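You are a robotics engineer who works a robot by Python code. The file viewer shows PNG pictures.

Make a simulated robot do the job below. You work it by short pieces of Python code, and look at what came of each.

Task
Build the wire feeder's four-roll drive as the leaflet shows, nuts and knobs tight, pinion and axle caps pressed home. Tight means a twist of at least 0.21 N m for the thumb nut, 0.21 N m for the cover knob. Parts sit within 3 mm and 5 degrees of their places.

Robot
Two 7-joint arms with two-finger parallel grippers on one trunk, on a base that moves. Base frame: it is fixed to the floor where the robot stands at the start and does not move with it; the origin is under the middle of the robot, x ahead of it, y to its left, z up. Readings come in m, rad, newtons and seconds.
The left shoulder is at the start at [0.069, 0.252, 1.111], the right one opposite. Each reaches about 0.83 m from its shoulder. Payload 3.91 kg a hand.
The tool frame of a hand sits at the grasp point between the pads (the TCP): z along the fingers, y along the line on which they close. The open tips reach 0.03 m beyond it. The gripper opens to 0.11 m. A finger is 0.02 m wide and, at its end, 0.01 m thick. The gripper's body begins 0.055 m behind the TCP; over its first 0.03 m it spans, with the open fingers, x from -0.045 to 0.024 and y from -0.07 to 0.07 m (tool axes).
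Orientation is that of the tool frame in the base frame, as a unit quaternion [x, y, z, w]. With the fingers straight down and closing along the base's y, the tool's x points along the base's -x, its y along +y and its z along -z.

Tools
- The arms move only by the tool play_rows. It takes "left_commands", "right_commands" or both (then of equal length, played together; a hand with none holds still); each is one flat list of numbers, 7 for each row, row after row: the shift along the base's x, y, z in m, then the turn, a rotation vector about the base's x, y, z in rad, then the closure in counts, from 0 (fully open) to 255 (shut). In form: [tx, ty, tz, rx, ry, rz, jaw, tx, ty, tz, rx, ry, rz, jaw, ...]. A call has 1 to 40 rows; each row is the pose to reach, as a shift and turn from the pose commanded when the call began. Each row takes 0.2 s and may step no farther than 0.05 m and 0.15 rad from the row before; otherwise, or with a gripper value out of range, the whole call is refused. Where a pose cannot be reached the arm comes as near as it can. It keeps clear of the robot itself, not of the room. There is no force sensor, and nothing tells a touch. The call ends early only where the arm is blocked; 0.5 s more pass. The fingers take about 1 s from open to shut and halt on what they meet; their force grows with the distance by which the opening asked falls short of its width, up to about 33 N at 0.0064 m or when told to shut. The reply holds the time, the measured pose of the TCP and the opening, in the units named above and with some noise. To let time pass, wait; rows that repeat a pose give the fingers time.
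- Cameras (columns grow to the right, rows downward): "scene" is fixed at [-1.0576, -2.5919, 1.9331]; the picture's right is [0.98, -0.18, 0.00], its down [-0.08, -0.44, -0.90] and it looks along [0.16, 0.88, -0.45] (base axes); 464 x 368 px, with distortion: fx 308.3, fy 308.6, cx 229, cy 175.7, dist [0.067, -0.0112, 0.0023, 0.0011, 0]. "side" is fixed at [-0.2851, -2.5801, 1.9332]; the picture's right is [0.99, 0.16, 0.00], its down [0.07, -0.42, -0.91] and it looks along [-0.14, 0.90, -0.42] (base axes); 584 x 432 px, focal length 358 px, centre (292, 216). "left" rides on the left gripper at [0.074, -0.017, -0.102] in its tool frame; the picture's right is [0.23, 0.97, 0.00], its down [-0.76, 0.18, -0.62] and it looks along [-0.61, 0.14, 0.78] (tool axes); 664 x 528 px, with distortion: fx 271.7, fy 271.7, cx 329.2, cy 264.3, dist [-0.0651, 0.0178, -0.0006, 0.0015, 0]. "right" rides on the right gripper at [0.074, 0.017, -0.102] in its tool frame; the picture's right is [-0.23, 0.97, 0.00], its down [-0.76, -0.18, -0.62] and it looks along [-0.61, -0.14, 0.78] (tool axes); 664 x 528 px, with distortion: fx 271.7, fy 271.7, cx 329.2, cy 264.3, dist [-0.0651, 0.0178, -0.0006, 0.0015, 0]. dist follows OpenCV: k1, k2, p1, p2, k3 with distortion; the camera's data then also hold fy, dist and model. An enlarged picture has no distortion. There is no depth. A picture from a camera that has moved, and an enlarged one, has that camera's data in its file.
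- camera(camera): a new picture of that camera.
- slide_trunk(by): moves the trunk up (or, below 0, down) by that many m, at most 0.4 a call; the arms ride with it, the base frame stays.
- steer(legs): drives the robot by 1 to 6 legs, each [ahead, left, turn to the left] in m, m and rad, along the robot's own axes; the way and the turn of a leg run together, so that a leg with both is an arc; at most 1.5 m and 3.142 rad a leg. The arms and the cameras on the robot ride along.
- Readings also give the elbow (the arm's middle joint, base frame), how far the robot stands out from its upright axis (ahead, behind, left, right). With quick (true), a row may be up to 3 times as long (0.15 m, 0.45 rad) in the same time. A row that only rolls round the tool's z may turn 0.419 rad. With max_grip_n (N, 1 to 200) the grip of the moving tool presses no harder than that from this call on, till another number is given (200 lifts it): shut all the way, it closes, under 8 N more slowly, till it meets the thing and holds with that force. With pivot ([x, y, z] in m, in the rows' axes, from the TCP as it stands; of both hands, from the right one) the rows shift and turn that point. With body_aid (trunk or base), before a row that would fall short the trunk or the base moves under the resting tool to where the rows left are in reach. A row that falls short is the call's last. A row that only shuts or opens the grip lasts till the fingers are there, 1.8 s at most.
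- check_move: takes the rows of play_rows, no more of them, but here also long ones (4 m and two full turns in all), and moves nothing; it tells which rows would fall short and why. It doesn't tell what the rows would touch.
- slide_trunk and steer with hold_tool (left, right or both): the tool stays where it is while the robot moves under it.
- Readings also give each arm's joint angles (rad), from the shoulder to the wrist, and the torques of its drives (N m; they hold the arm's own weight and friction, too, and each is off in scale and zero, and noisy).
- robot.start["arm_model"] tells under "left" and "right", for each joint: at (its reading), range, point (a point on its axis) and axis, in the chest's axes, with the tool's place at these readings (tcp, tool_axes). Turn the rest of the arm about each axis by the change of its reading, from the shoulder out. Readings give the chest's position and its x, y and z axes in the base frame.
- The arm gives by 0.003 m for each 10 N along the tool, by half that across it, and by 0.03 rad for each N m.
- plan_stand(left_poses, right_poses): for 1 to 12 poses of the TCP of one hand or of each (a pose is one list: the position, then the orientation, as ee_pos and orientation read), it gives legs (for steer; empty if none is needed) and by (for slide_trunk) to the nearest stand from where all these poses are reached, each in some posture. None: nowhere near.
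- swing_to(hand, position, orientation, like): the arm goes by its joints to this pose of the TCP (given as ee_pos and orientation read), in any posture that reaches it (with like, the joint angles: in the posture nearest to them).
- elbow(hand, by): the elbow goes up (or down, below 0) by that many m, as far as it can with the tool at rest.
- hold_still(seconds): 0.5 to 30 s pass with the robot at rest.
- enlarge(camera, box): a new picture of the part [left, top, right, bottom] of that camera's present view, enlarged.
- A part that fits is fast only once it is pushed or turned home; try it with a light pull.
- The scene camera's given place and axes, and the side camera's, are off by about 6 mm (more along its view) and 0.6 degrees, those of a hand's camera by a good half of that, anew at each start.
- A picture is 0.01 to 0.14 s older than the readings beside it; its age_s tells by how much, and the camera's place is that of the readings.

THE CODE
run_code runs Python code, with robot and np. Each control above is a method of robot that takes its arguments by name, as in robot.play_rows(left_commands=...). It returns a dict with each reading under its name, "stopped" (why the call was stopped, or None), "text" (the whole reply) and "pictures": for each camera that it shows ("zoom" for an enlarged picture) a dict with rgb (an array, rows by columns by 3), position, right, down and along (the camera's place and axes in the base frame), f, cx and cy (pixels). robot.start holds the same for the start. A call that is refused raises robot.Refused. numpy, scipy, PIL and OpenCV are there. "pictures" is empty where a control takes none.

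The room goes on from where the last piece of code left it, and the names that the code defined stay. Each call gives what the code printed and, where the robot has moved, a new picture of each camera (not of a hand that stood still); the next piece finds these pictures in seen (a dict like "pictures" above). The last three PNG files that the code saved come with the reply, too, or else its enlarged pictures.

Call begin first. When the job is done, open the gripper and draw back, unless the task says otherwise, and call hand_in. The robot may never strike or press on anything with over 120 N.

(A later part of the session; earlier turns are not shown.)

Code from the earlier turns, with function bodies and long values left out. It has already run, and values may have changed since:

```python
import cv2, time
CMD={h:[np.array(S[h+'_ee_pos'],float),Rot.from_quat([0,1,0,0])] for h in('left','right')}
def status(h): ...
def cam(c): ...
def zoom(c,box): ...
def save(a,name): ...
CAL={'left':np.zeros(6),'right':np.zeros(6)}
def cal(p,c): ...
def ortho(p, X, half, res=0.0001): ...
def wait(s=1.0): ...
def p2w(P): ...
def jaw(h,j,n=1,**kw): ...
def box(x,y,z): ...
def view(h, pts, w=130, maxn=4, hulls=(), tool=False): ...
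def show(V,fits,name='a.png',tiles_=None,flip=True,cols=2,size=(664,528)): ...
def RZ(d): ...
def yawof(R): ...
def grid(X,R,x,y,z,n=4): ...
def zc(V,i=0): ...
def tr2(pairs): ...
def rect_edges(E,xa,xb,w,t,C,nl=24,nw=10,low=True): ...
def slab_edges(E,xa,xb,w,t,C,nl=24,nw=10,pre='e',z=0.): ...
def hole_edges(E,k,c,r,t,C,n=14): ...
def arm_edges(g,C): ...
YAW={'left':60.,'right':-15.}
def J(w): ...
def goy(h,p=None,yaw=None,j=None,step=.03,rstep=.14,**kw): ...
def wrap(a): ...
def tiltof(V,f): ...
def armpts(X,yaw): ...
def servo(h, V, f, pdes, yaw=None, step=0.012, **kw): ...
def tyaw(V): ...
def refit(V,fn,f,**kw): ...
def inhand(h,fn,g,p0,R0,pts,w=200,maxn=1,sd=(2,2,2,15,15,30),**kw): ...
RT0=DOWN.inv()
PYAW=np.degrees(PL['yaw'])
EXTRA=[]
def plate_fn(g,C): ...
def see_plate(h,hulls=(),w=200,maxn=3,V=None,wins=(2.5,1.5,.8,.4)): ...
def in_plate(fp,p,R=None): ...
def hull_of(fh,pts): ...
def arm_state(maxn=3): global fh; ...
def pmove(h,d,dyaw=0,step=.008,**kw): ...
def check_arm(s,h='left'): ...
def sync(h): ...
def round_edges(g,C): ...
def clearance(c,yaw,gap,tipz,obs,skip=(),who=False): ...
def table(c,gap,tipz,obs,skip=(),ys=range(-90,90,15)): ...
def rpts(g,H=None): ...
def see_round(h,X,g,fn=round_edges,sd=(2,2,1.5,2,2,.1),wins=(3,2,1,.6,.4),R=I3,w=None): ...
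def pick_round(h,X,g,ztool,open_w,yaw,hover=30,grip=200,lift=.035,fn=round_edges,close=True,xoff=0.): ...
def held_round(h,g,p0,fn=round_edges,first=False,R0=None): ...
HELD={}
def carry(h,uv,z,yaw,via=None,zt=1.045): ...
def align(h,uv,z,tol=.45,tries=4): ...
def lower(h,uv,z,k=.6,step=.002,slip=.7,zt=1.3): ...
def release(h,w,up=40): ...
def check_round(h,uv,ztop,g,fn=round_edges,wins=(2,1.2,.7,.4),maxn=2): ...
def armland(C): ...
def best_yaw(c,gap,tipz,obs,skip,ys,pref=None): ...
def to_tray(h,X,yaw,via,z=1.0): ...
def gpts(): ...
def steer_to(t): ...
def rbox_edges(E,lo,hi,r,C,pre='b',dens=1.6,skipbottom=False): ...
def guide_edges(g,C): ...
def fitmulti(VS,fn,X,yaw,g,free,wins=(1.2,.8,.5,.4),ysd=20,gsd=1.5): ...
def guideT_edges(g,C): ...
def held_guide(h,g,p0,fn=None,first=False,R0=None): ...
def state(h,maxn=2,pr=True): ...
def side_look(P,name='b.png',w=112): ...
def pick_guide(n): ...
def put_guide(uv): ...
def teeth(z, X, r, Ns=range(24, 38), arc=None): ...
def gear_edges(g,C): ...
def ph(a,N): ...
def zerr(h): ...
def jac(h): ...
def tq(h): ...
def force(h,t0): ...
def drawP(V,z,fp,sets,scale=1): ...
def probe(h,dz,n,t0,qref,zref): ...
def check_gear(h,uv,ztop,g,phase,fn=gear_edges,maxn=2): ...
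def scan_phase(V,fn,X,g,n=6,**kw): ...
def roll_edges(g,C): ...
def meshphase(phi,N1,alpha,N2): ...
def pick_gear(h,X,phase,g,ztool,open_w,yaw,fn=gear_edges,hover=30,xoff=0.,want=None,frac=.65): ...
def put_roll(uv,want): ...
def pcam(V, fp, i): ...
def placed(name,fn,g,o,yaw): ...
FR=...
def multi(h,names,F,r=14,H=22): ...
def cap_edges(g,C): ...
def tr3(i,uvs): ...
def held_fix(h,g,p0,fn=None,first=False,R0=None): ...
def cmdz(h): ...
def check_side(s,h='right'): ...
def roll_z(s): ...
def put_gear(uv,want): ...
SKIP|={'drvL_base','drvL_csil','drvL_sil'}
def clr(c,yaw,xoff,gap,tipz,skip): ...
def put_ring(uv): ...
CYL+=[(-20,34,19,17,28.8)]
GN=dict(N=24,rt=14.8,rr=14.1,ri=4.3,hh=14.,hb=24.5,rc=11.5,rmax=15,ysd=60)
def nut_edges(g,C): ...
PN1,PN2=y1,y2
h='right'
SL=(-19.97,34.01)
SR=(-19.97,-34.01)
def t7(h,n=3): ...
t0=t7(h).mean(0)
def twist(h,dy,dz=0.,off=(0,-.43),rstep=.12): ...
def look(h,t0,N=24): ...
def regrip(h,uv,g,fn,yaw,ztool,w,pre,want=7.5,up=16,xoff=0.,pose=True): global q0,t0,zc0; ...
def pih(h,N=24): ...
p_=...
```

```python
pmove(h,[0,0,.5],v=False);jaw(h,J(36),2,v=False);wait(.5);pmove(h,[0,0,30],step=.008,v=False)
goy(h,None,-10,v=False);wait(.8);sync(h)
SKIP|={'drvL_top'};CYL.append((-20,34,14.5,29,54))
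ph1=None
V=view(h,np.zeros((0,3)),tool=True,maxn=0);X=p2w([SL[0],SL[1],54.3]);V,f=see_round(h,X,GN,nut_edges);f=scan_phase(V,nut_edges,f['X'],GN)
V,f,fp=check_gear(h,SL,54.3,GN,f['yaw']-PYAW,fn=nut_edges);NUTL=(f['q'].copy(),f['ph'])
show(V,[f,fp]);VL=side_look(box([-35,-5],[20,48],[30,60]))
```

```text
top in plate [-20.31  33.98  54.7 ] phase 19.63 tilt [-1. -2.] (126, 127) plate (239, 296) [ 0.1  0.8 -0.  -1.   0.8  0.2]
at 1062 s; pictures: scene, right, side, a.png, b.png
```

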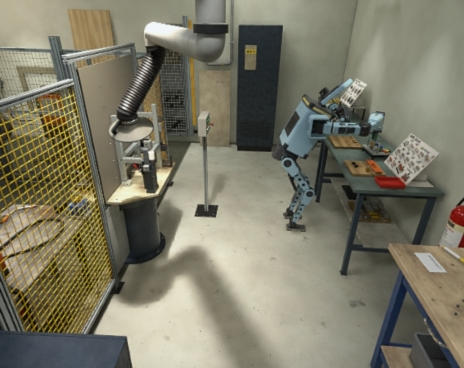

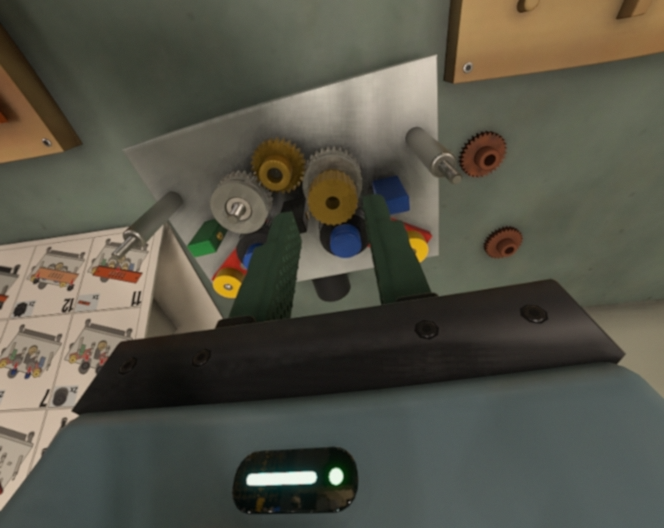

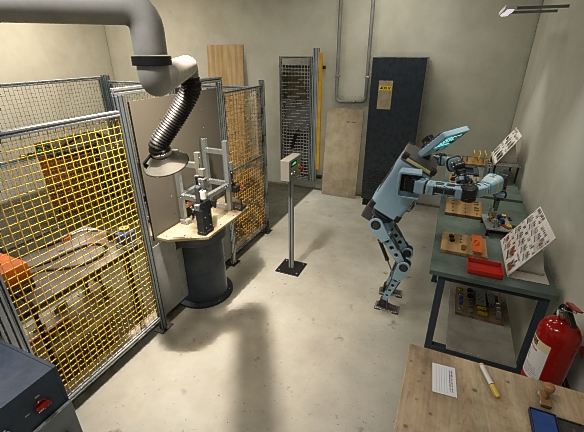

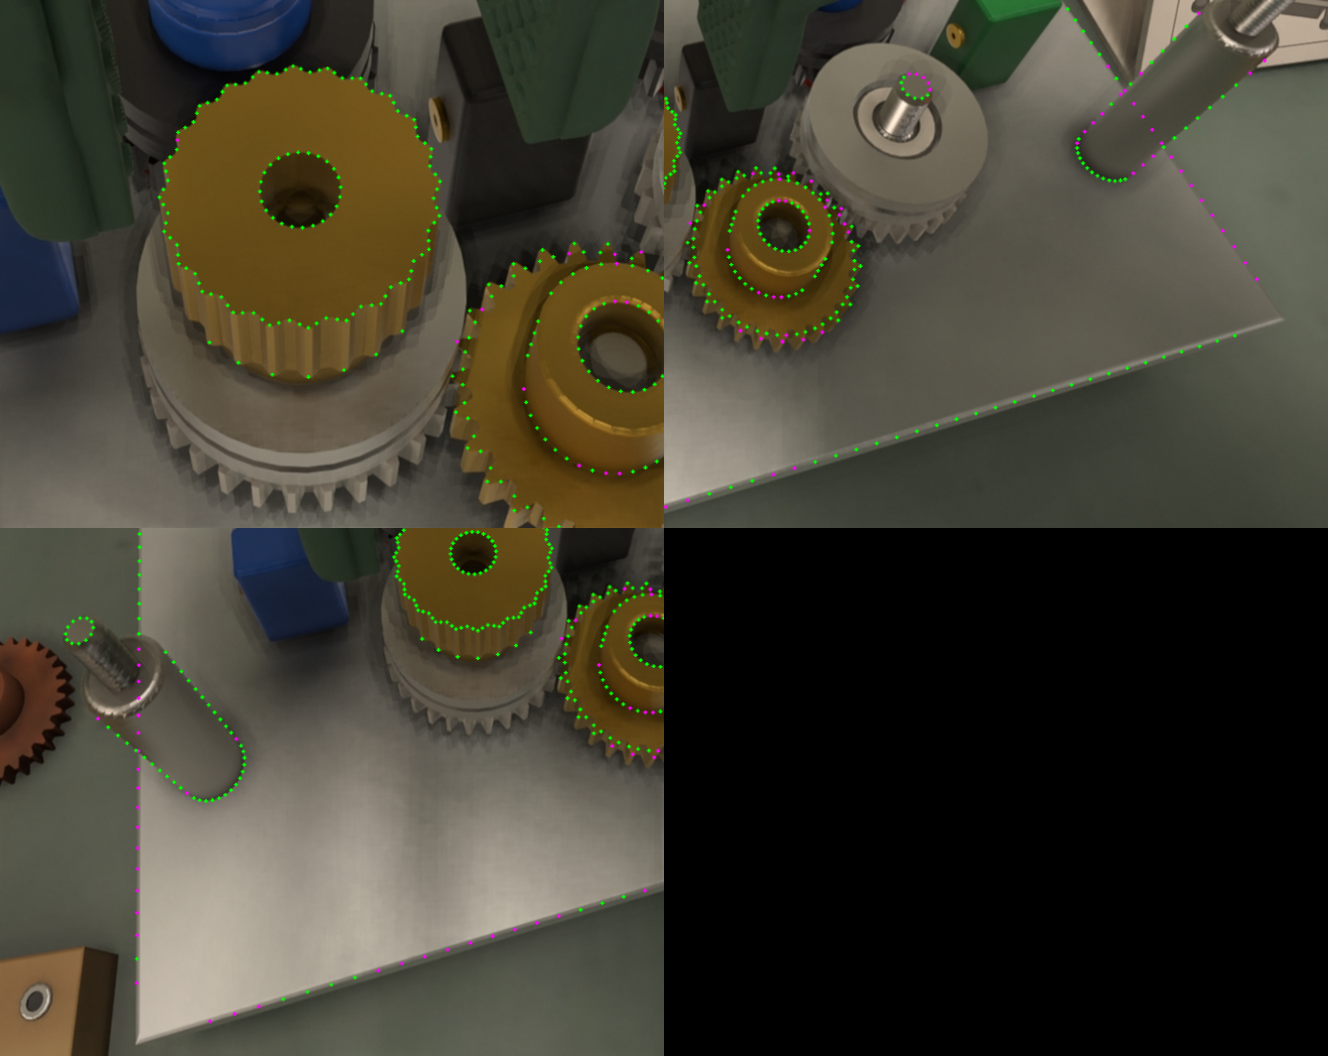

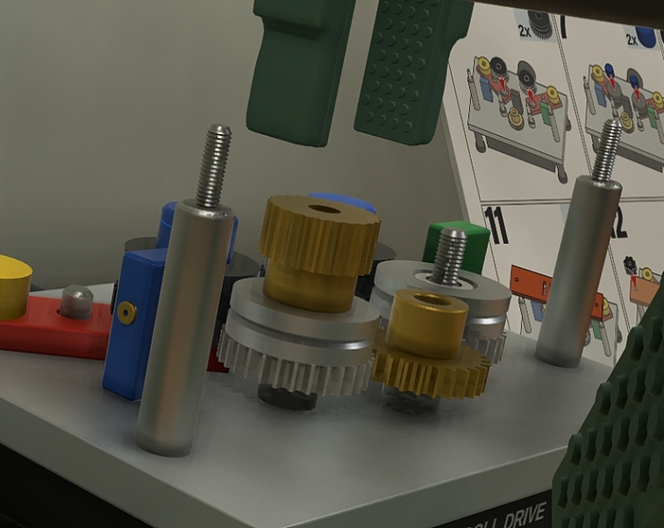

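```python
EXTRA.append(placed('nutL',nut_edges,GN,np.array([-20.05,34.0,54.4]),NUTL[1]))
to_tray(h,FR['nut2'],-20,(0.56,-0.40),z=.99)
V,fh,R0=pick_gear(h,FR['nut2'],PN2,GN,19.0,46,-20,fn=nut_edges,want=7.5)
show(V,[fh])
```

```text
hover [ 0.4283 -0.623   0.888 ] -3.71 [-1.84 -0.79 49.37] (131, 132)
turn -6.4
near [ 0.4283 -0.6242  0.8879] -3.73 [ 0.57  0.02 24.06] (130, 136)
gap 0.0276 0.0276 held [ 0.26 -0.49 18.97] [ 7.7 -1.4] phase in hand 7.04 (106, 108)
at 1074 s; pictures: scene, right, side, a.png
```

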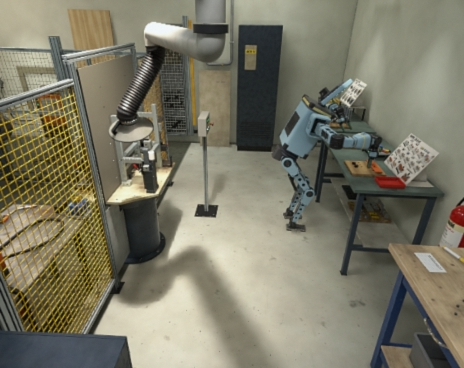

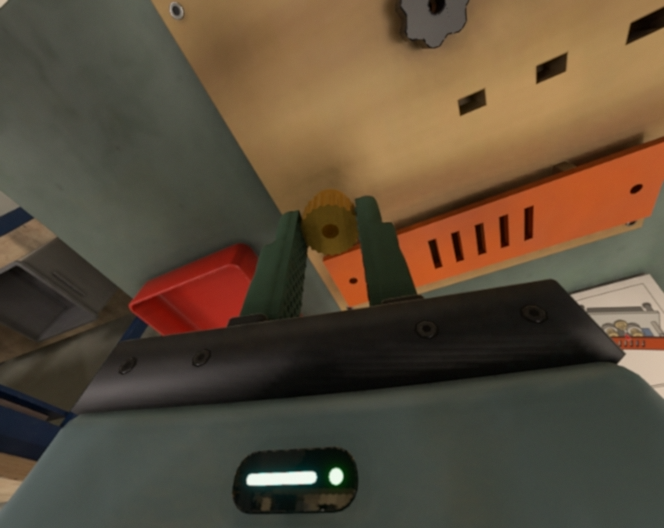

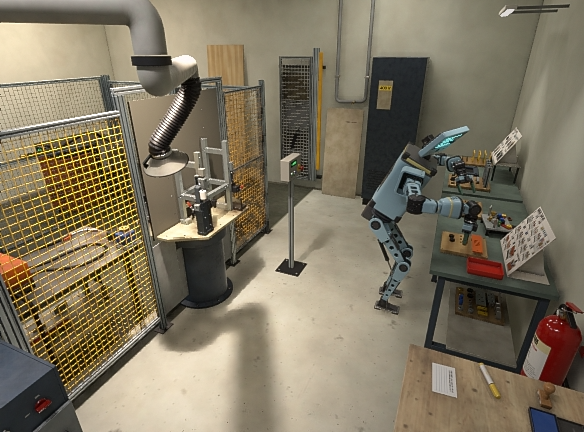

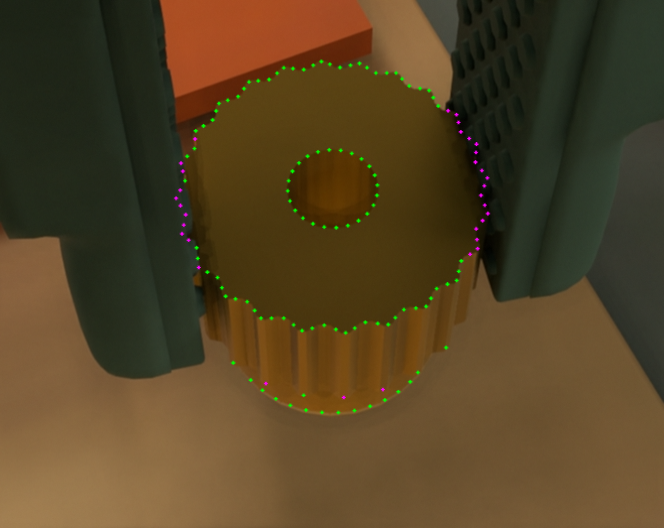

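```python
HELD[h]=dict(g=GN,f=fh,H=24.9,fn=nut_edges,R0=R0)
carry(h,SR,60,25,via=(0.56,-0.40))
q=state(h,3);print(status(h))
TR=(-20.3,-34.2)
print(align(h,TR,47.2,tol=.5,tries=3))
show(HELD[h]['V'],[HELD[h]['f'],HELD[h]['fp']],tiles_=[0,1]);VL=side_look(box([-35,-5],[-48,-20],[35,70]))
```

```text
hand [ 0.24 -0.5  18.98] [5.2 1.4] (105, 109) | plate (268, 378) [0.03 0.03 0.06] [0.3 0.3 0.4] | bottom [-21.93 -34.93  61.09] tilt [ 3. -5.] yaw 70.5
right p=[ 0.6915 -0.3085  1.0031] err_mm=[-1.4 -0.7  0.6] rerr=[ 0.3  0.3 -0. ] gap=0.0276 q=[ 2.06  0.42 -1.44  1.3  -1.58  1.72 -2.91]
hand [ 0.32 -0.48 18.83] [3.2 1.9] (103, 109) | plate (239, 358) [0.03 0.04 0.08] [ 1.7  0.9 -0.1] | bottom [-20.54 -34.09  53.61] tilt [ 2. -2.] yaw 70.5
hand [ 0.28 -0.49 18.88] [ 6.7 -0.1] (106, 109) | plate (245, 348) [0.03 0.04 0.08] [ 0.2  0.5 -0.6] | bottom [-20.11 -33.99  46.92] tilt [ 2. -6.] yaw 70.5
True
at 1085 s; pictures: scene, right, side, a.png, b.png
```

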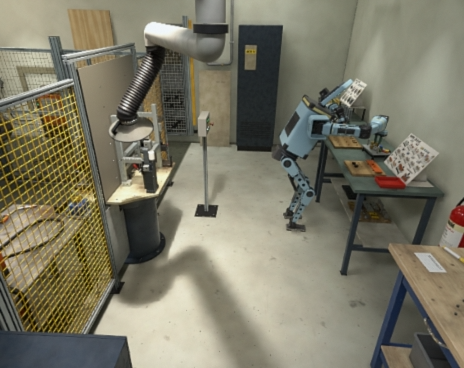

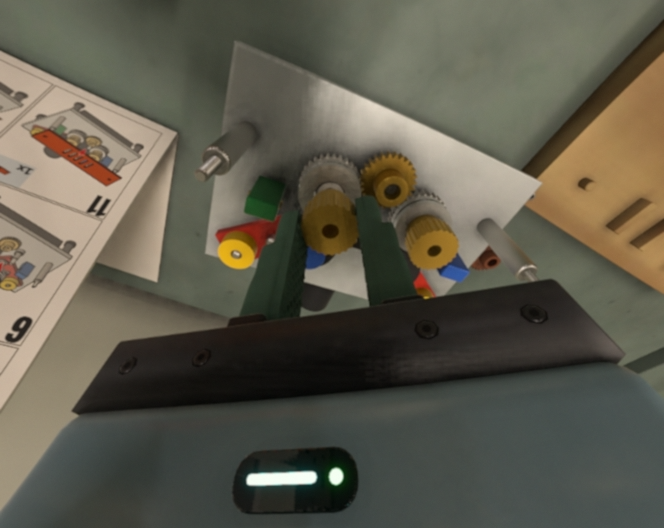

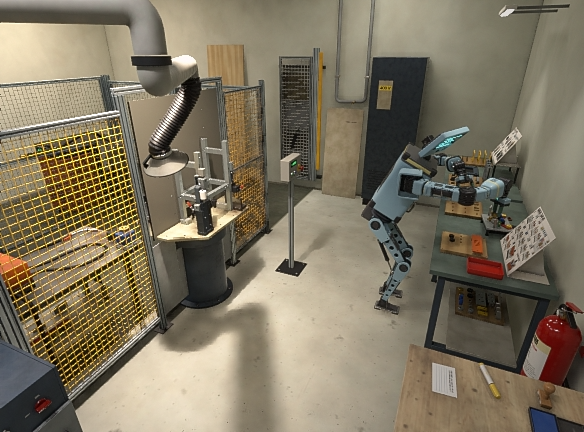

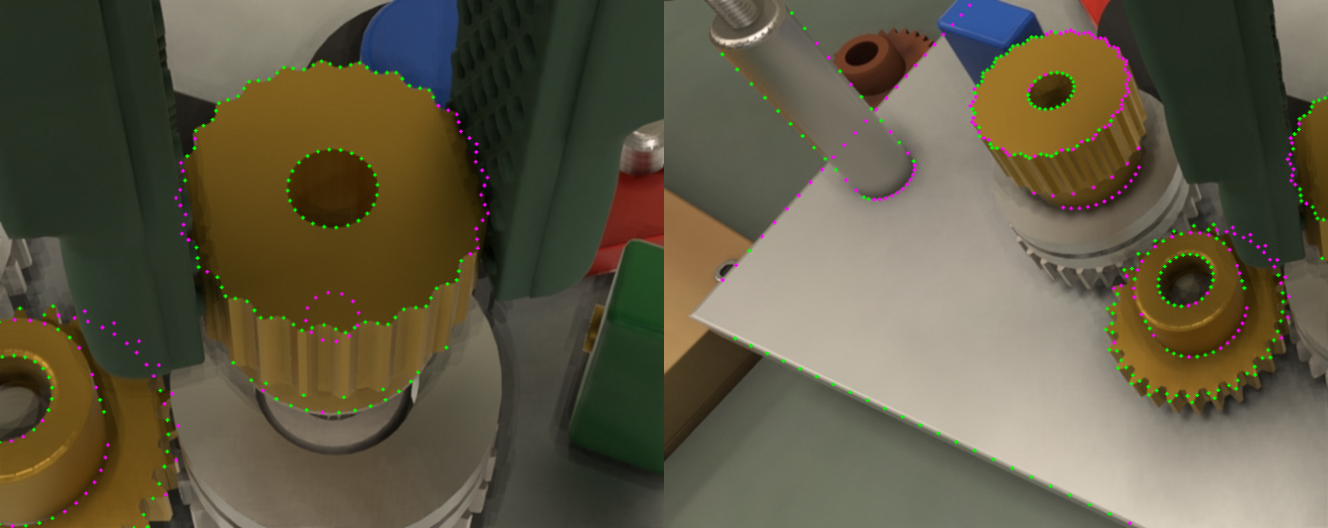

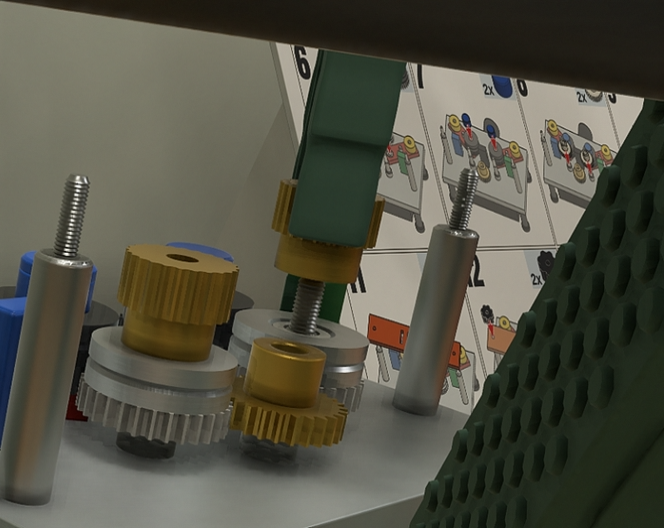

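```python
t0=t7(h).mean(0);q0=HELD[h]['q'][2];zc0=CMD[h][0][2]
for i in range(9):
    probe(h,-2 if HELD[h]['q'][2]>35.5 else -1,1,t0,q0,zc0)
    lag=HELD[h]['q'][2]-(q0+(CMD[h][0][2]-zc0)*1000)
    if force(h,t0)[2]<-2.2 or lag>2.4: break
show(HELD[h]['V'],[HELD[h]['f'],HELD[h]['fp']],tiles_=[0]);VL=side_look(box([-35,-5],[-48,-20],[30,60]))
```

```text
cmd 44.9 bottom [-20.   -33.97  44.77] inhand [ 0.3  -0.48 18.84] F [-0.1 -0.4 -0.3]
cmd 42.9 bottom [-20.03 -34.21  43.03] inhand [ 0.42 -0.45 18.63] F [-0.1 -0.4  0.2]
cmd 40.9 bottom [-19.98 -34.27  41.21] inhand [ 0.47 -0.44 18.55] F [-0.  -0.6 -0.1]
cmd 38.9 bottom [-20.08 -34.47  39.42] inhand [ 0.57 -0.42 18.38] F [-0.2 -0.4  0. ]
cmd 36.9 bottom [-20.03 -34.45  37.32] inhand [ 0.58 -0.42 18.35] F [ 0.  -0.4 -0.3]
cmd 34.9 bottom [-20.13 -34.29  35.16] inhand [ 0.55 -0.43 18.4 ] F [ 0.5 -1.1 -0.2]
cmd 33.9 bottom [-20.16 -34.27  34.62] inhand [ 0.56 -0.42 18.4 ] F [ 0.2 -0.7 -0.6]
cmd 32.9 bottom [-20.48 -34.13  33.79] inhand [ 0.61 -0.37 18.58] F [ 0.1 -0.6 -1.1]
cmd 31.9 bottom [-20.51 -34.14  33.8 ] inhand [ 0.62 -0.38 18.56] F [-0.2 -0.2 -2.7]
at 1098 s; pictures: scene, right, side, a.png, b.png
```

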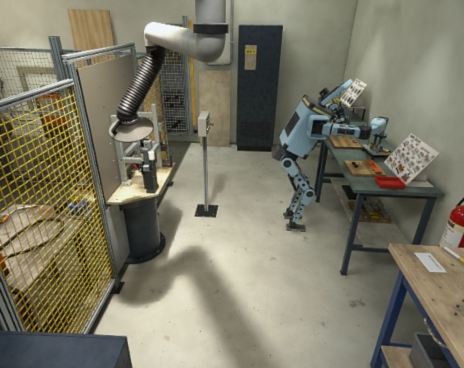

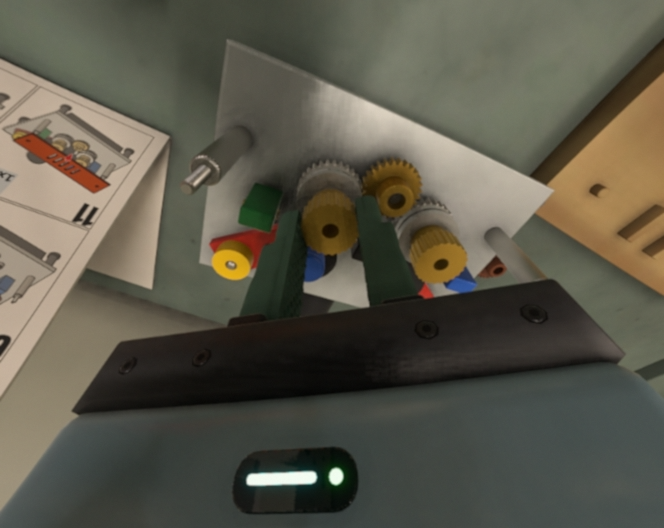

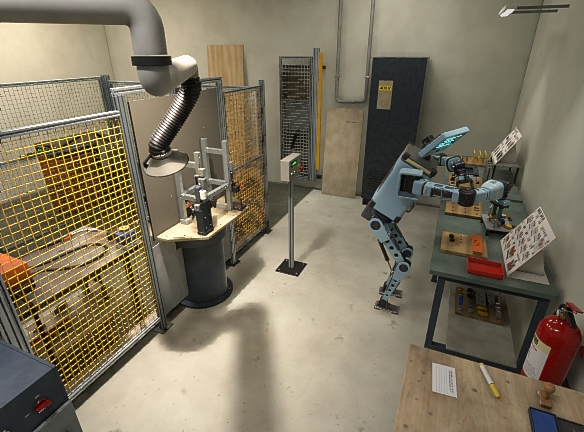

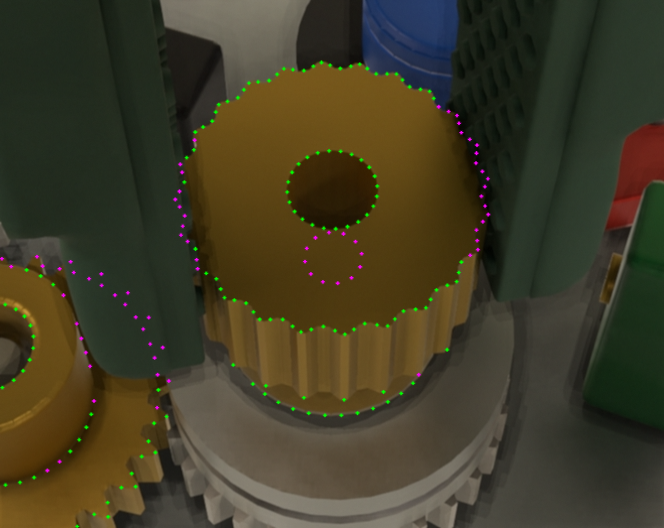

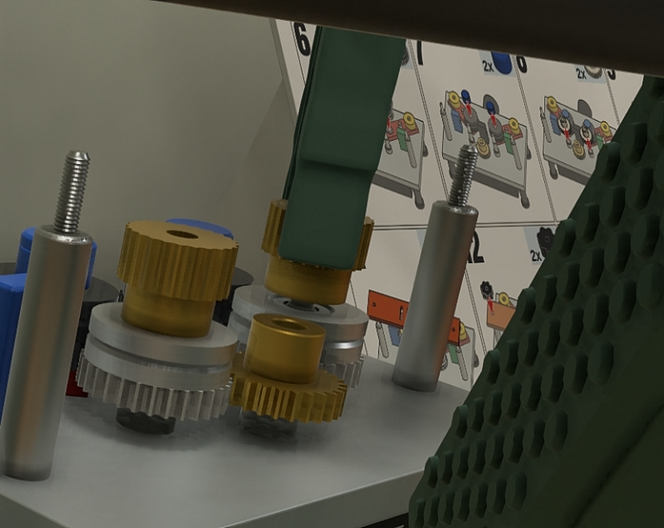

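```python
TOT=0
for i in range(4):
    twist(h,-50,-.1,off=(.5,-.42));TOT+=50;T=look(h,t0)
pl=cam('left');save(cv2.resize(np.ascontiguousarray(zoom('left',[120,150,370,349])['rgb'][::-1,::-1]),(996,792)),'b.png')
```

```text
yaw -25 q7 -2.04 cmd 31.8 bottom [-20.37 -33.65  33.45]  (259, 328) hand [ 0.6  -0.38 18.57] ph 6.86 (105, 108) T7 [0.   0.03 0.  ] F [ 2.3 -0.  -3.7] gap 0.0276
yaw -75 q7 -1.17 cmd 31.7 bottom [-20.04 -33.6   33.01]  (261, 299) hand [ 0.49 -0.4  18.79] ph 6.81 (107, 109) T7 [0.07 0.01 0.05] F [ 2.4  0.2 -3.6] gap 0.0276
yaw -125 q7 -0.29 cmd 31.6 bottom [-19.86 -33.7   32.92]  (275, 304) hand [ 0.46 -0.41 18.87] ph 6.69 (109, 109) T7 [0.05 0.   0.04] F [ 2.2 -1.3 -3.5] gap 0.0276
yaw -175 q7 0.58 cmd 31.5 bottom [-19.59 -33.97  33.1 ]  (237, 300) hand [ 0.44 -0.42 18.9 ] ph 6.68 (106, 110) T7 [0.07 0.02 0.03] F [ 2.1 -2.1 -3.6] gap 0.0276
at 1109 s; pictures: scene, right, side, b.png
```

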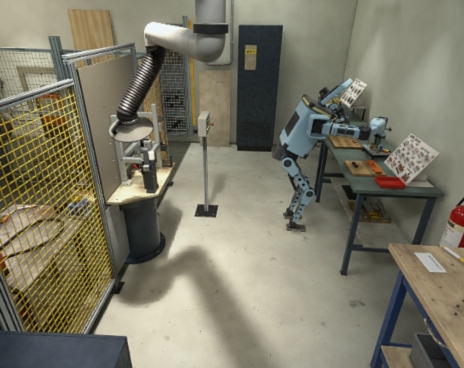

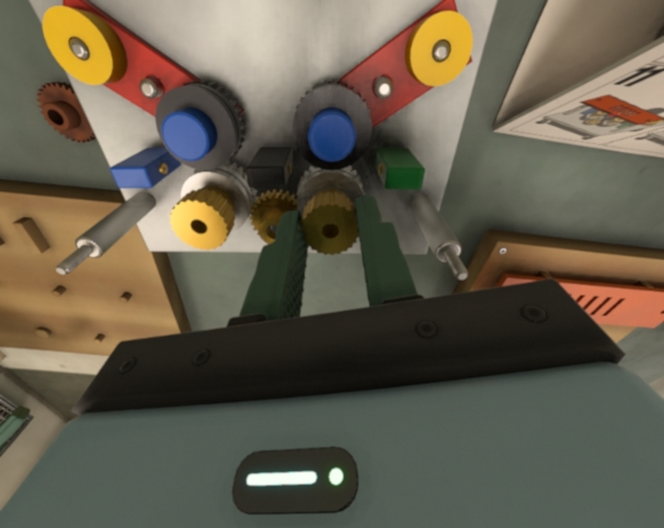

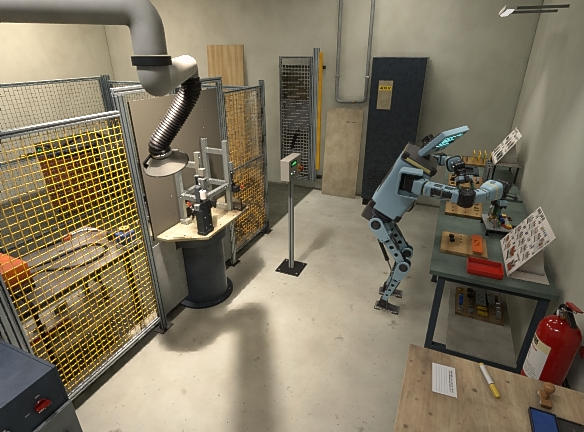

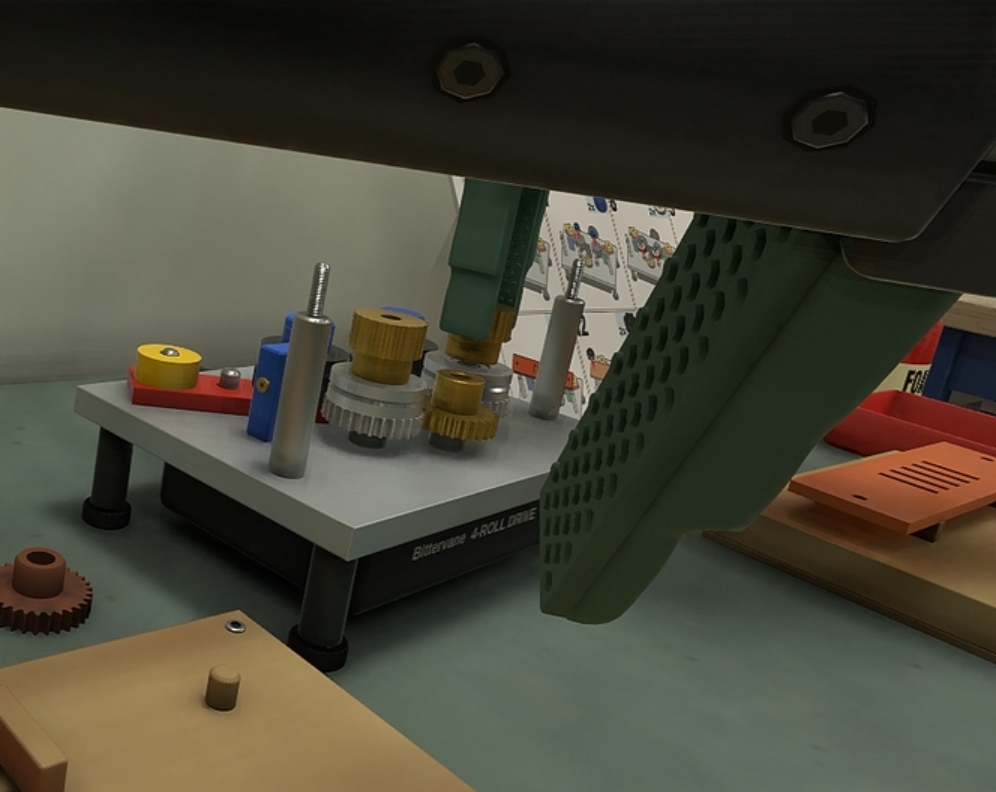

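```python
for i in range(2):
    twist(h,-55,-.15,off=(.5,-.42));TOT+=55;T=look(h,t0)
for k in range(2):
    regrip(h,SR,GN,nut_edges,16,18.8,38,0)
    for i in range(4):
        twist(h,-74,-.26-(.5 if i==0 else 0));TOT+=74;T=look(h,t0)
        if T>.12: break
    if T>.12: break
print(TOT);show(HELD[h]['V'],[HELD[h]['f'],HELD[h]['fp']],tiles_=[0]);VL=side_look(box([-35,-5],[-48,-20],[30,60]))
```

```text
yaw -230 q7 1.53 cmd 31.4 bottom [-19.78 -34.38  32.58]  (90, 118) hand [ 0.52 -0.4  18.72] ph 6.65 (99, 104) T7 [ 0.04  0.02 -0.04] F [-1.3 -2.2 -3.4] gap 0.0276
yaw -285 q7 2.5 cmd 31.2 bottom [-20.26 -34.44  33.  ]  (90, 112) hand [ 0.58 -0.4  18.59] ph 6.67 (104, 107) T7 [ 0.   -0.01  0.  ] F [-1.5 -2.3 -3.4] gap 0.0276
 seen [ 0.24 -0.94 35.14] (132, 134) phase 6.51 expected 6.67 turn -1.9
 regripped [ 0.11 -0.41 19.16] bottom [-20.48 -34.06  32.71] gap 0.0275 F [ 0.2 -0.4 -0.6]
yaw -60.0 q7 -1.43 cmd 32.0 bottom [-20.15 -33.58  32.16]  (278, 297) hand [ 0.06 -0.41 19.29] ph 7.25 (109, 110) T7 [0.09 0.04 0.01] F [ 2.5 -2.1 -0.5] gap 0.0275
yaw -134.0 q7 -0.13 cmd 31.7 bottom [-19.83 -33.74  32.18]  (269, 320) hand [-0.02 -0.43 19.43] ph 7.14 (109, 109) T7 [ 0.05  0.03 -0.01] F [ 2.5 -1.8 -1.9] gap 0.0275
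yaw -208.0 q7 1.15 cmd 31.4 bottom [-19.56 -34.18  32.04]  (123, 191) hand [-0.03 -0.44 19.44] ph 7.14 (108, 110) T7 [0.07 0.06 0.03] F [-0.7 -2.2 -0.5] gap 0.0275
yaw -282.0 q7 2.44 cmd 31.2 bottom [-20.33 -34.37  31.87]  (81, 110) hand [ 0.03 -0.41 19.27] ph 7.16 (107, 109) T7 [ 0.07 -0.08 -0.12] F [-0.8 -2.1 -1.7] gap 0.0275
 seen [-0.58  0.57 34.83] (131, 135) phase -5.14 expected -4.88 turn 1.3
 regripped [ 0.09 -0.45 18.78] bottom [-20.46 -34.08  31.6 ] gap 0.0279 F [-0.2  0.1 -0.1]
yaw -56.6 q7 -1.49 cmd 30.8 bottom [-20.18 -33.61  31.09]  (267, 292) hand [ 0.04 -0.44 18.84] ph 7.21 (108, 111) T7 [ 0.08  0.01 -0.05] F [ 3.1  0.1 -2.3] gap 0.0279
yaw -130.6 q7 -0.2 cmd 30.6 bottom [-19.81 -33.72  31.05]  (260, 308) hand [-0.05 -0.45 19.03] ph 7.21 (110, 113) T7 [0.02 0.05 0.  ] F [-0.5 -0.2 -2.5] gap 0.0279
yaw -204.6 q7 1.09 cmd 30.3 bottom [-19.6  -34.09  30.99]  (134, 200) hand [-0.05 -0.45 19.01] ph 7.16 (110, 112) T7 [0.03 0.09 0.07] F [-1.2  0.2 -2.4] gap 0.0279
yaw -278.6 q7 2.38 cmd 30.1 bottom [-20.34 -34.33  30.68]  (70, 110) hand [ 0.01 -0.43 18.89] ph 7.15 (108, 110) T7 [ 0.08 -0.13 -0.03] F [-1.1  0.7 -2.7] gap 0.0279
902
at 1176 s; pictures: scene, right, side, a.png, b.png
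```

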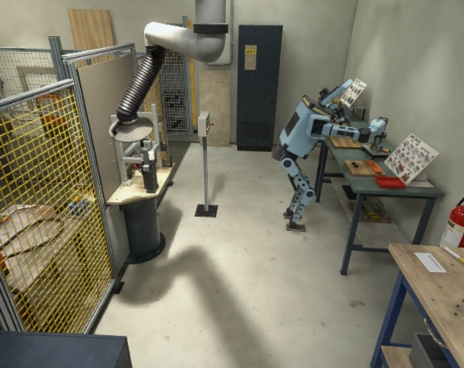

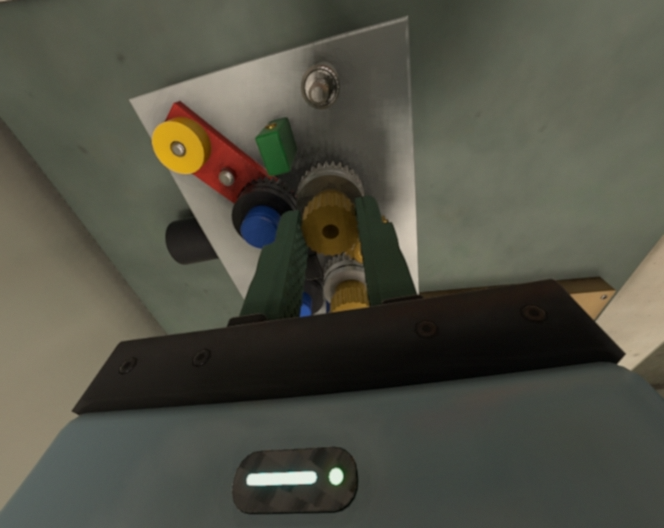

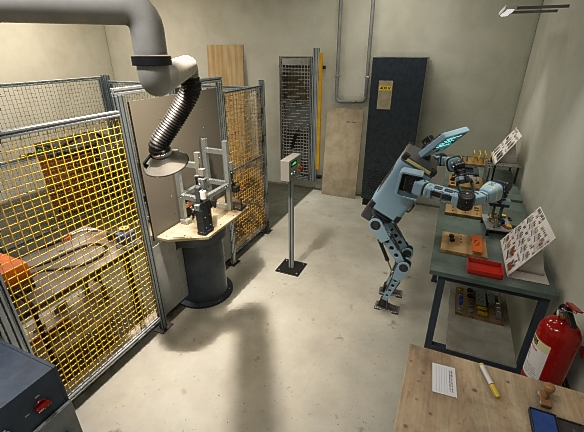

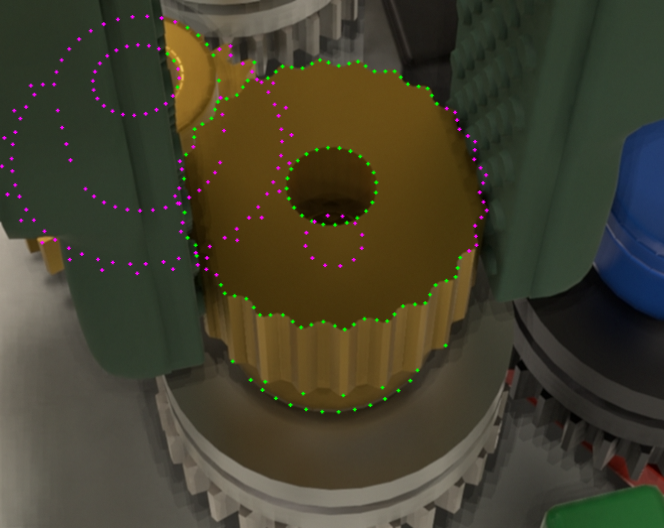

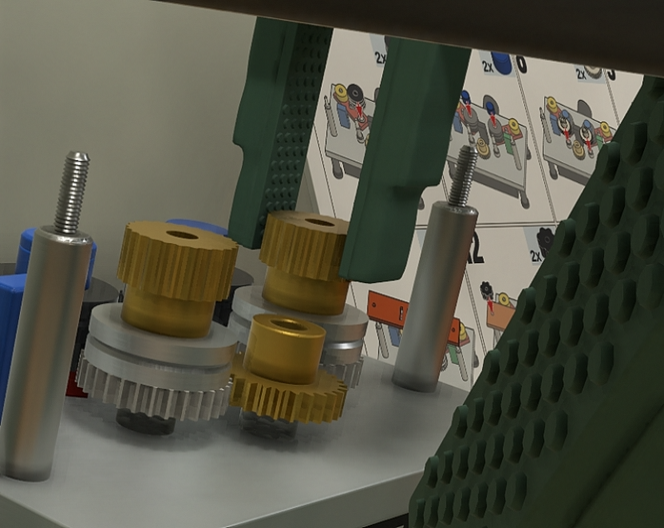

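```python
def tighten(h,N=24,lim=.48,ymin=-285,off=(0,-.43),pitch=1.25,big=26,small=10):
    global TOT
    p_=pih(h,N);T=0;first=True;hits=0
    while YAW[h]-small>ymin:
        d=big if T<.11 else small;d=min(d,YAW[h]-ymin)
        twist(h,-d,-d/360*pitch-(.5 if first else 0),off=off,rstep=.12 if d>12 else .06);first=False;TOT+=d;T=tq(h)[6];print(round(TOT),end=' ');look(h,t0,N)
        if abs(ph(pih(h,N)-p_,N))>1.5: print('slip');return 'slip'
        p_=pih(h,N)
        if T>lim: return 'tight'
    return 'stroke'
regrip(h,SR,GN,nut_edges,16,18.8,38,0)
print(tighten(h))
show(HELD[h]['V'],[HELD[h]['f'],HELD[h]['fp']],tiles_=[0]);VL=side_look(box([-35,-5],[-48,-20],[30,60]))
```

```text
seen [-0.23 -0.53 34.3 ] (138, 138) phase -1.65 expected -1.45 turn 4.8
 regripped [ 0.57 -0.41 18.73] bottom [-20.46 -34.09  30.63] gap 0.0273 F [ 0.3 -0.3 -0.7]
928 yaw -5.3 q7 -2.39 cmd 30.0 bottom [-20.42 -33.84  30.44]  (251, 356) hand [ 0.6  -0.39 18.67] ph 7.47 (102, 105) T7 [ 0.02 -0.01 -0.03] F [-0.2 -0.2  0.1] gap 0.0273
954 yaw -31.3 q7 -1.94 cmd 30.0 bottom [-20.31 -33.65  30.3 ]  (270, 329) hand [ 0.55 -0.4  18.76] ph 7.46 (100, 107) T7 [-0.01 -0.05 -0.01] F [-0.2  0.3 -0.1] gap 0.0273
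980 yaw -57.3 q7 -1.48 cmd 29.9 bottom [-20.14 -33.67  29.97]  (260, 293) hand [ 0.49 -0.44 18.89] ph 7.37 (103, 107) T7 [ 0.02  0.04 -0.07] F [ 2.8  0.  -0.1] gap 0.0273
1006 yaw -83.3 q7 -1.03 cmd 29.8 bottom [-19.96 -33.95  29.6 ]  (242, 277) hand [ 0.27 -0.48 19.28] ph 7.4 (104, 105) T7 [ 0.07  0.1  -0.01] F [ 2.8 -0.1 -0.1] gap 0.0273
1032 yaw -109.3 q7 -0.57 cmd 29.7 bottom [-20.12 -34.08  29.32]  (277, 316) hand [ 0.19 -0.51 19.42] ph 7.35 (104, 107) T7 [ 0.11 -0.04  0.14] F [ 2.2 -1.8 -0. ] gap 0.0273
1042 yaw -119.3 q7 -0.4 cmd 29.6 bottom [-20.17 -34.04  29.42]  (270, 300) hand [ 0.15 -0.51 19.47] ph 7.32 (105, 108) T7 [0.09 0.09 0.12] F [ 2.6 -1.5 -0.3] gap 0.0273
1068 yaw -145.3 q7 0.05 cmd 29.6 bottom [-20.08 -33.99  29.54]  (269, 304) hand [ 0.17 -0.5  19.43] ph 7.33 (105, 107) T7 [0.17 0.1  0.03] F [ 2.4 -1.1 -1.2] gap 0.0273
1078 yaw -155.3 q7 0.22 cmd 29.5 bottom [-20.03 -33.98  29.6 ]  (262, 303) hand [ 0.16 -0.49 19.45] ph 7.37 (103, 106) T7 [0.25 0.13 0.15] F [ 2.1 -1.6 -0.5] gap 0.0273
1088 yaw -165.3 q7 0.4 cmd 29.5 bottom [-19.73 -33.92  29.92]  (246, 290) hand [ 0.31 -0.47 19.19] ph 7.33 (100, 106) T7 [0.26 0.13 0.11] F [ 2.3 -1.6 -1.4] gap 0.0273
1098 yaw -175.3 q7 0.57 cmd 29.5 bottom [-19.71 -33.92  29.94]  (242, 294) hand [ 0.35 -0.47 19.15] ph 7.41 (101, 106) T7 [0.27 0.21 0.14] F [ 2.6 -1.7  0.4] gap 0.0273
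1108 yaw -185.3 q7 0.74 cmd 29.4 bottom [-19.65 -33.98  29.95]  (219, 275) hand [ 0.36 -0.47 19.13] ph 7.43 (103, 106) T7 [0.33 0.19 0.11] F [ 2.2 -1.8 -0.2] gap 0.0273
1118 yaw -195.3 q7 0.92 cmd 29.4 bottom [-19.62 -34.03  29.99]  (193, 254) hand [ 0.37 -0.48 19.11] ph 7.39 (105, 107) T7 [0.34 0.19 0.18] F [ 2.3 -1.8 -2.1] gap 0.0273
1128 yaw -205.3 q7 1.1 cmd 29.3 bottom [-19.68 -34.15  29.99]  (151, 196) hand [ 0.38 -0.48 19.08] ph 7.41 (105, 107) T7 [0.44 0.22 0.15] F [ 1.6 -3.7 -0.1] gap 0.0273
1138 yaw -215.3 q7 1.26 cmd 29.3 bottom [-19.67 -34.19  29.63]  (100, 159) hand [ 0.39 -0.48 19.04] ph 7.4 (100, 102) T7 [0.5  0.2  0.16] F [ 2.2 -2.1  0.2] gap 0.0273
tight
at 1220 s; pictures: scene, right, side, a.png, b.png
```

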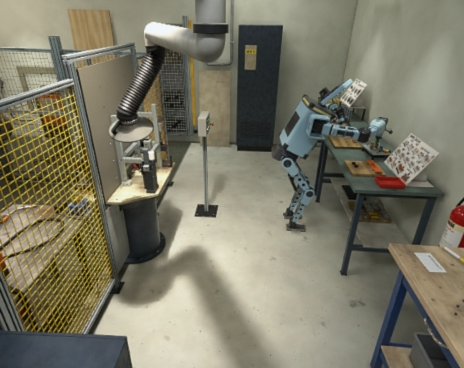

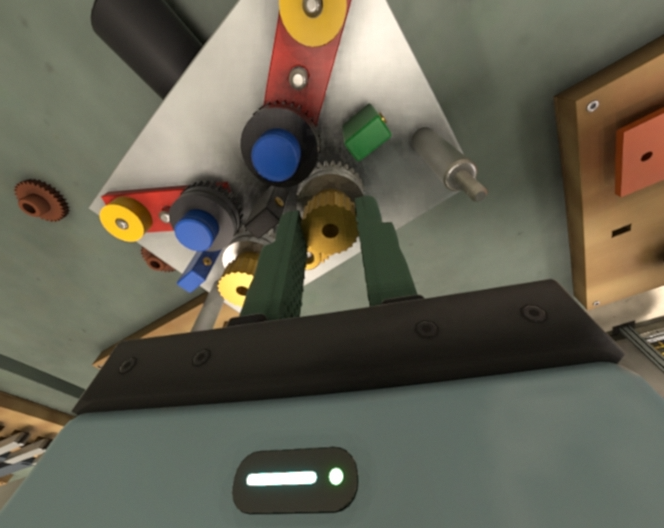

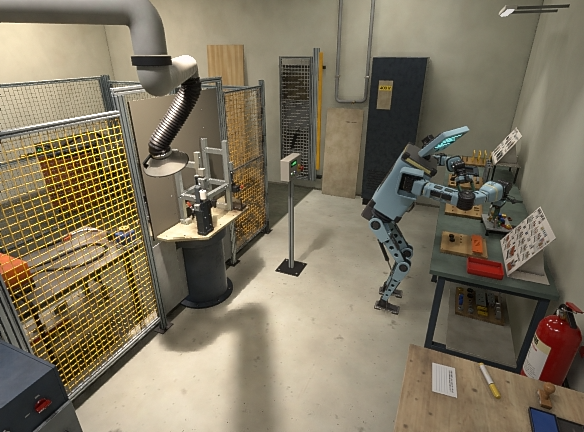

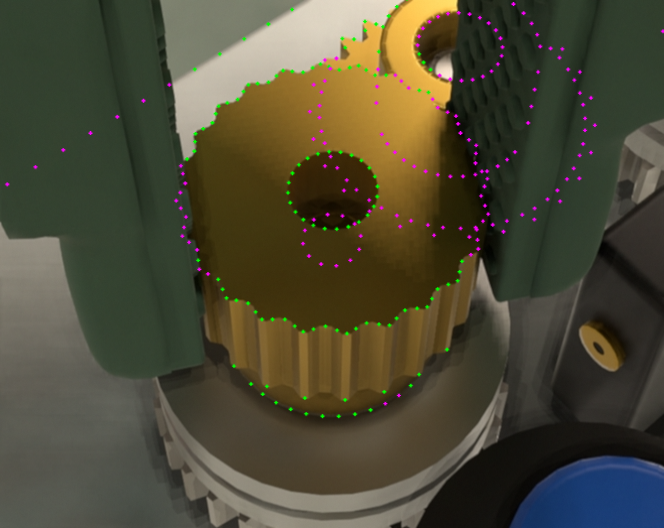

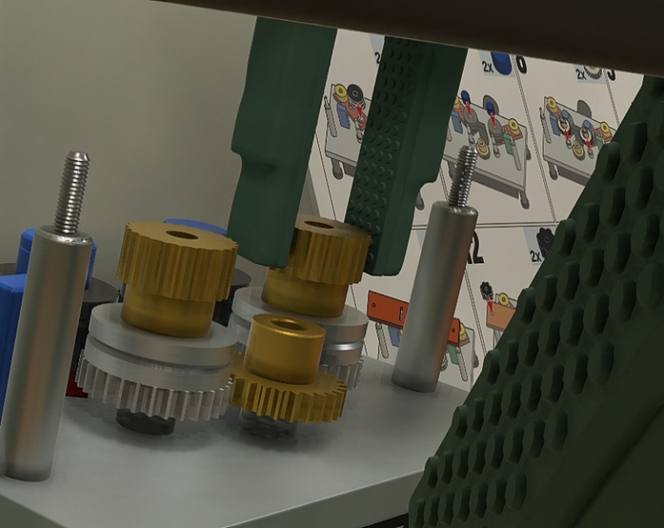

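```python
pmove(h,[0,0,.3],v=False);jaw(h,J(35),2,v=False);wait(.5);pmove(h,[0,0,32],step=.008,v=False)
goy(h,None,-10,v=False);jaw(h,0,v=False);wait(.8);sync(h)
SKIP|={'drvR_top'};CYL.append((-20,-34,14.5,29,54))
X=p2w([SR[0],SR[1],54.3]);V,f=see_round(h,X,GN,nut_edges);f=scan_phase(V,nut_edges,f['X'],GN)
V,f,fp=check_gear(h,SR,54.3,GN,f['yaw']-PYAW,fn=nut_edges);NUTR=(f['q'].copy(),f['ph'])
goy(h,p2w([50,0,135]),PYAW,v=False);wait(.8);sync(h)
V=view(h,p2w(box([-60,75],[-112,112],[0,40])),w=420,maxn=1);show(V,[],'a.png',size=(1328,1056))
VL=side_look(box([-60,70],[-90,90],[10,60]),w=150)
```

```text
top in plate [-20.17 -33.84  54.59] phase 11.1 tilt [-3.  1.] (133, 135) plate (305, 377) [-0.   0.9  0.2  1.7 -1.2  0.2]
at 1233 s; pictures: scene, right, side, a.png, b.png
```

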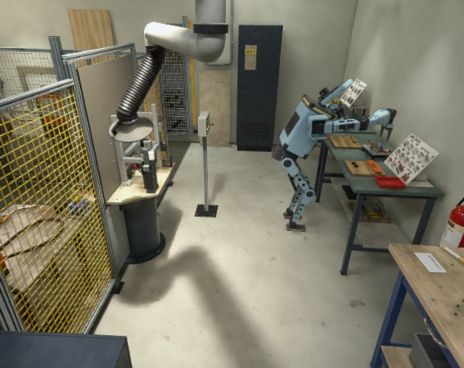

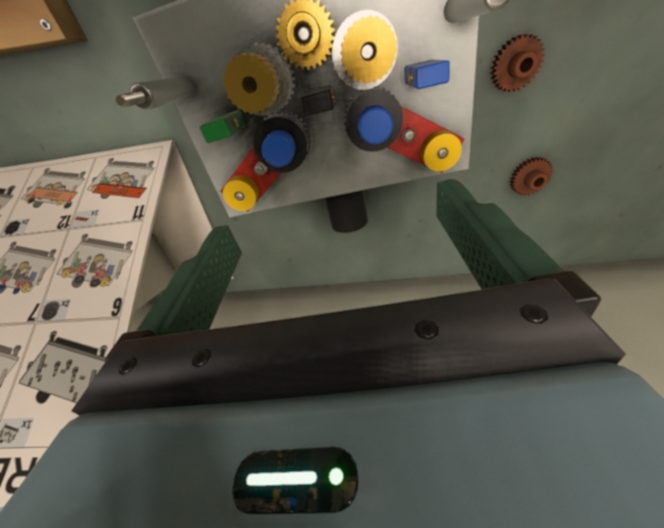

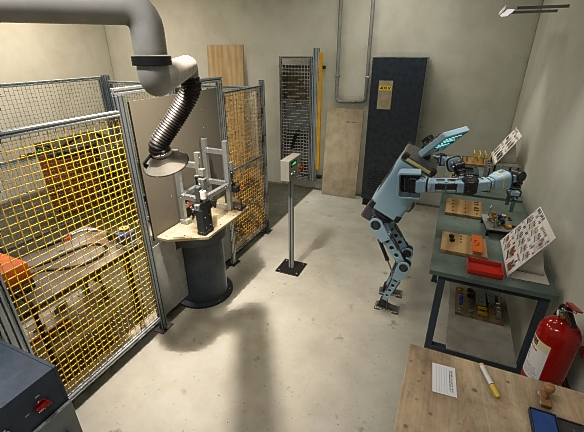

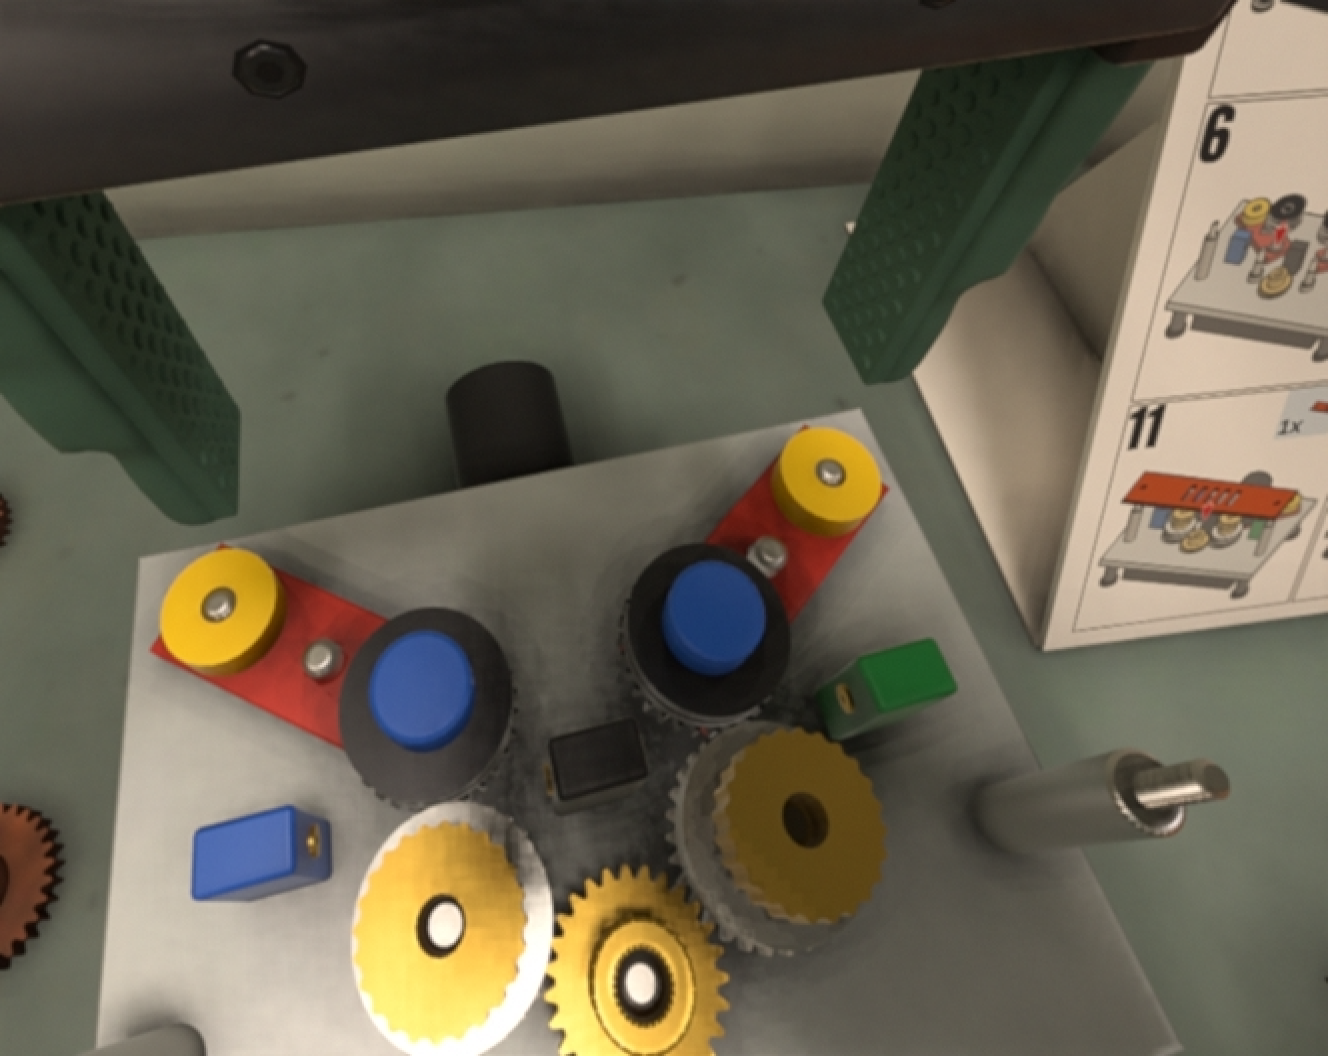

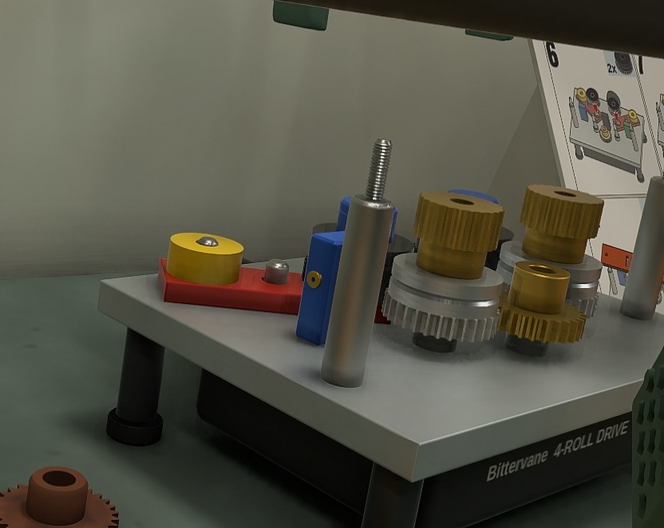

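```python
EXTRA[-1]=placed('nutL',nut_edges,GN,np.array([-19.97,34.01,54.3]),NUTL[1]);EXTRA.append(placed('nutR',nut_edges,GN,np.array([-19.97,-34.01,54.3]),NUTR[1]))
goy(h,[0.70,-0.29,1.05],None,v=False);goy(h,[0.56,-0.40,1.05],-15,v=False);goy(h,[0.555,-0.535,1.01],-15,v=False);wait(.8);sync(h)
XC=np.array([.52,-.53,.88]);CP=lambda X,a:np.array(X)+RZ(a).apply(box(np.linspace(-112,112,9),[-28,0,28],[0]))/1000
VK1=view(h,CP(XC,-104.5),w=150,maxn=4)
im=ortho(cal(VK1['base'],CAL[h]),XC,.14,.0003);save(im,'a.png');show(VK1,[],'b.png')
```

```text
at 1238 s; pictures: scene, right, side, a.png, b.png
```

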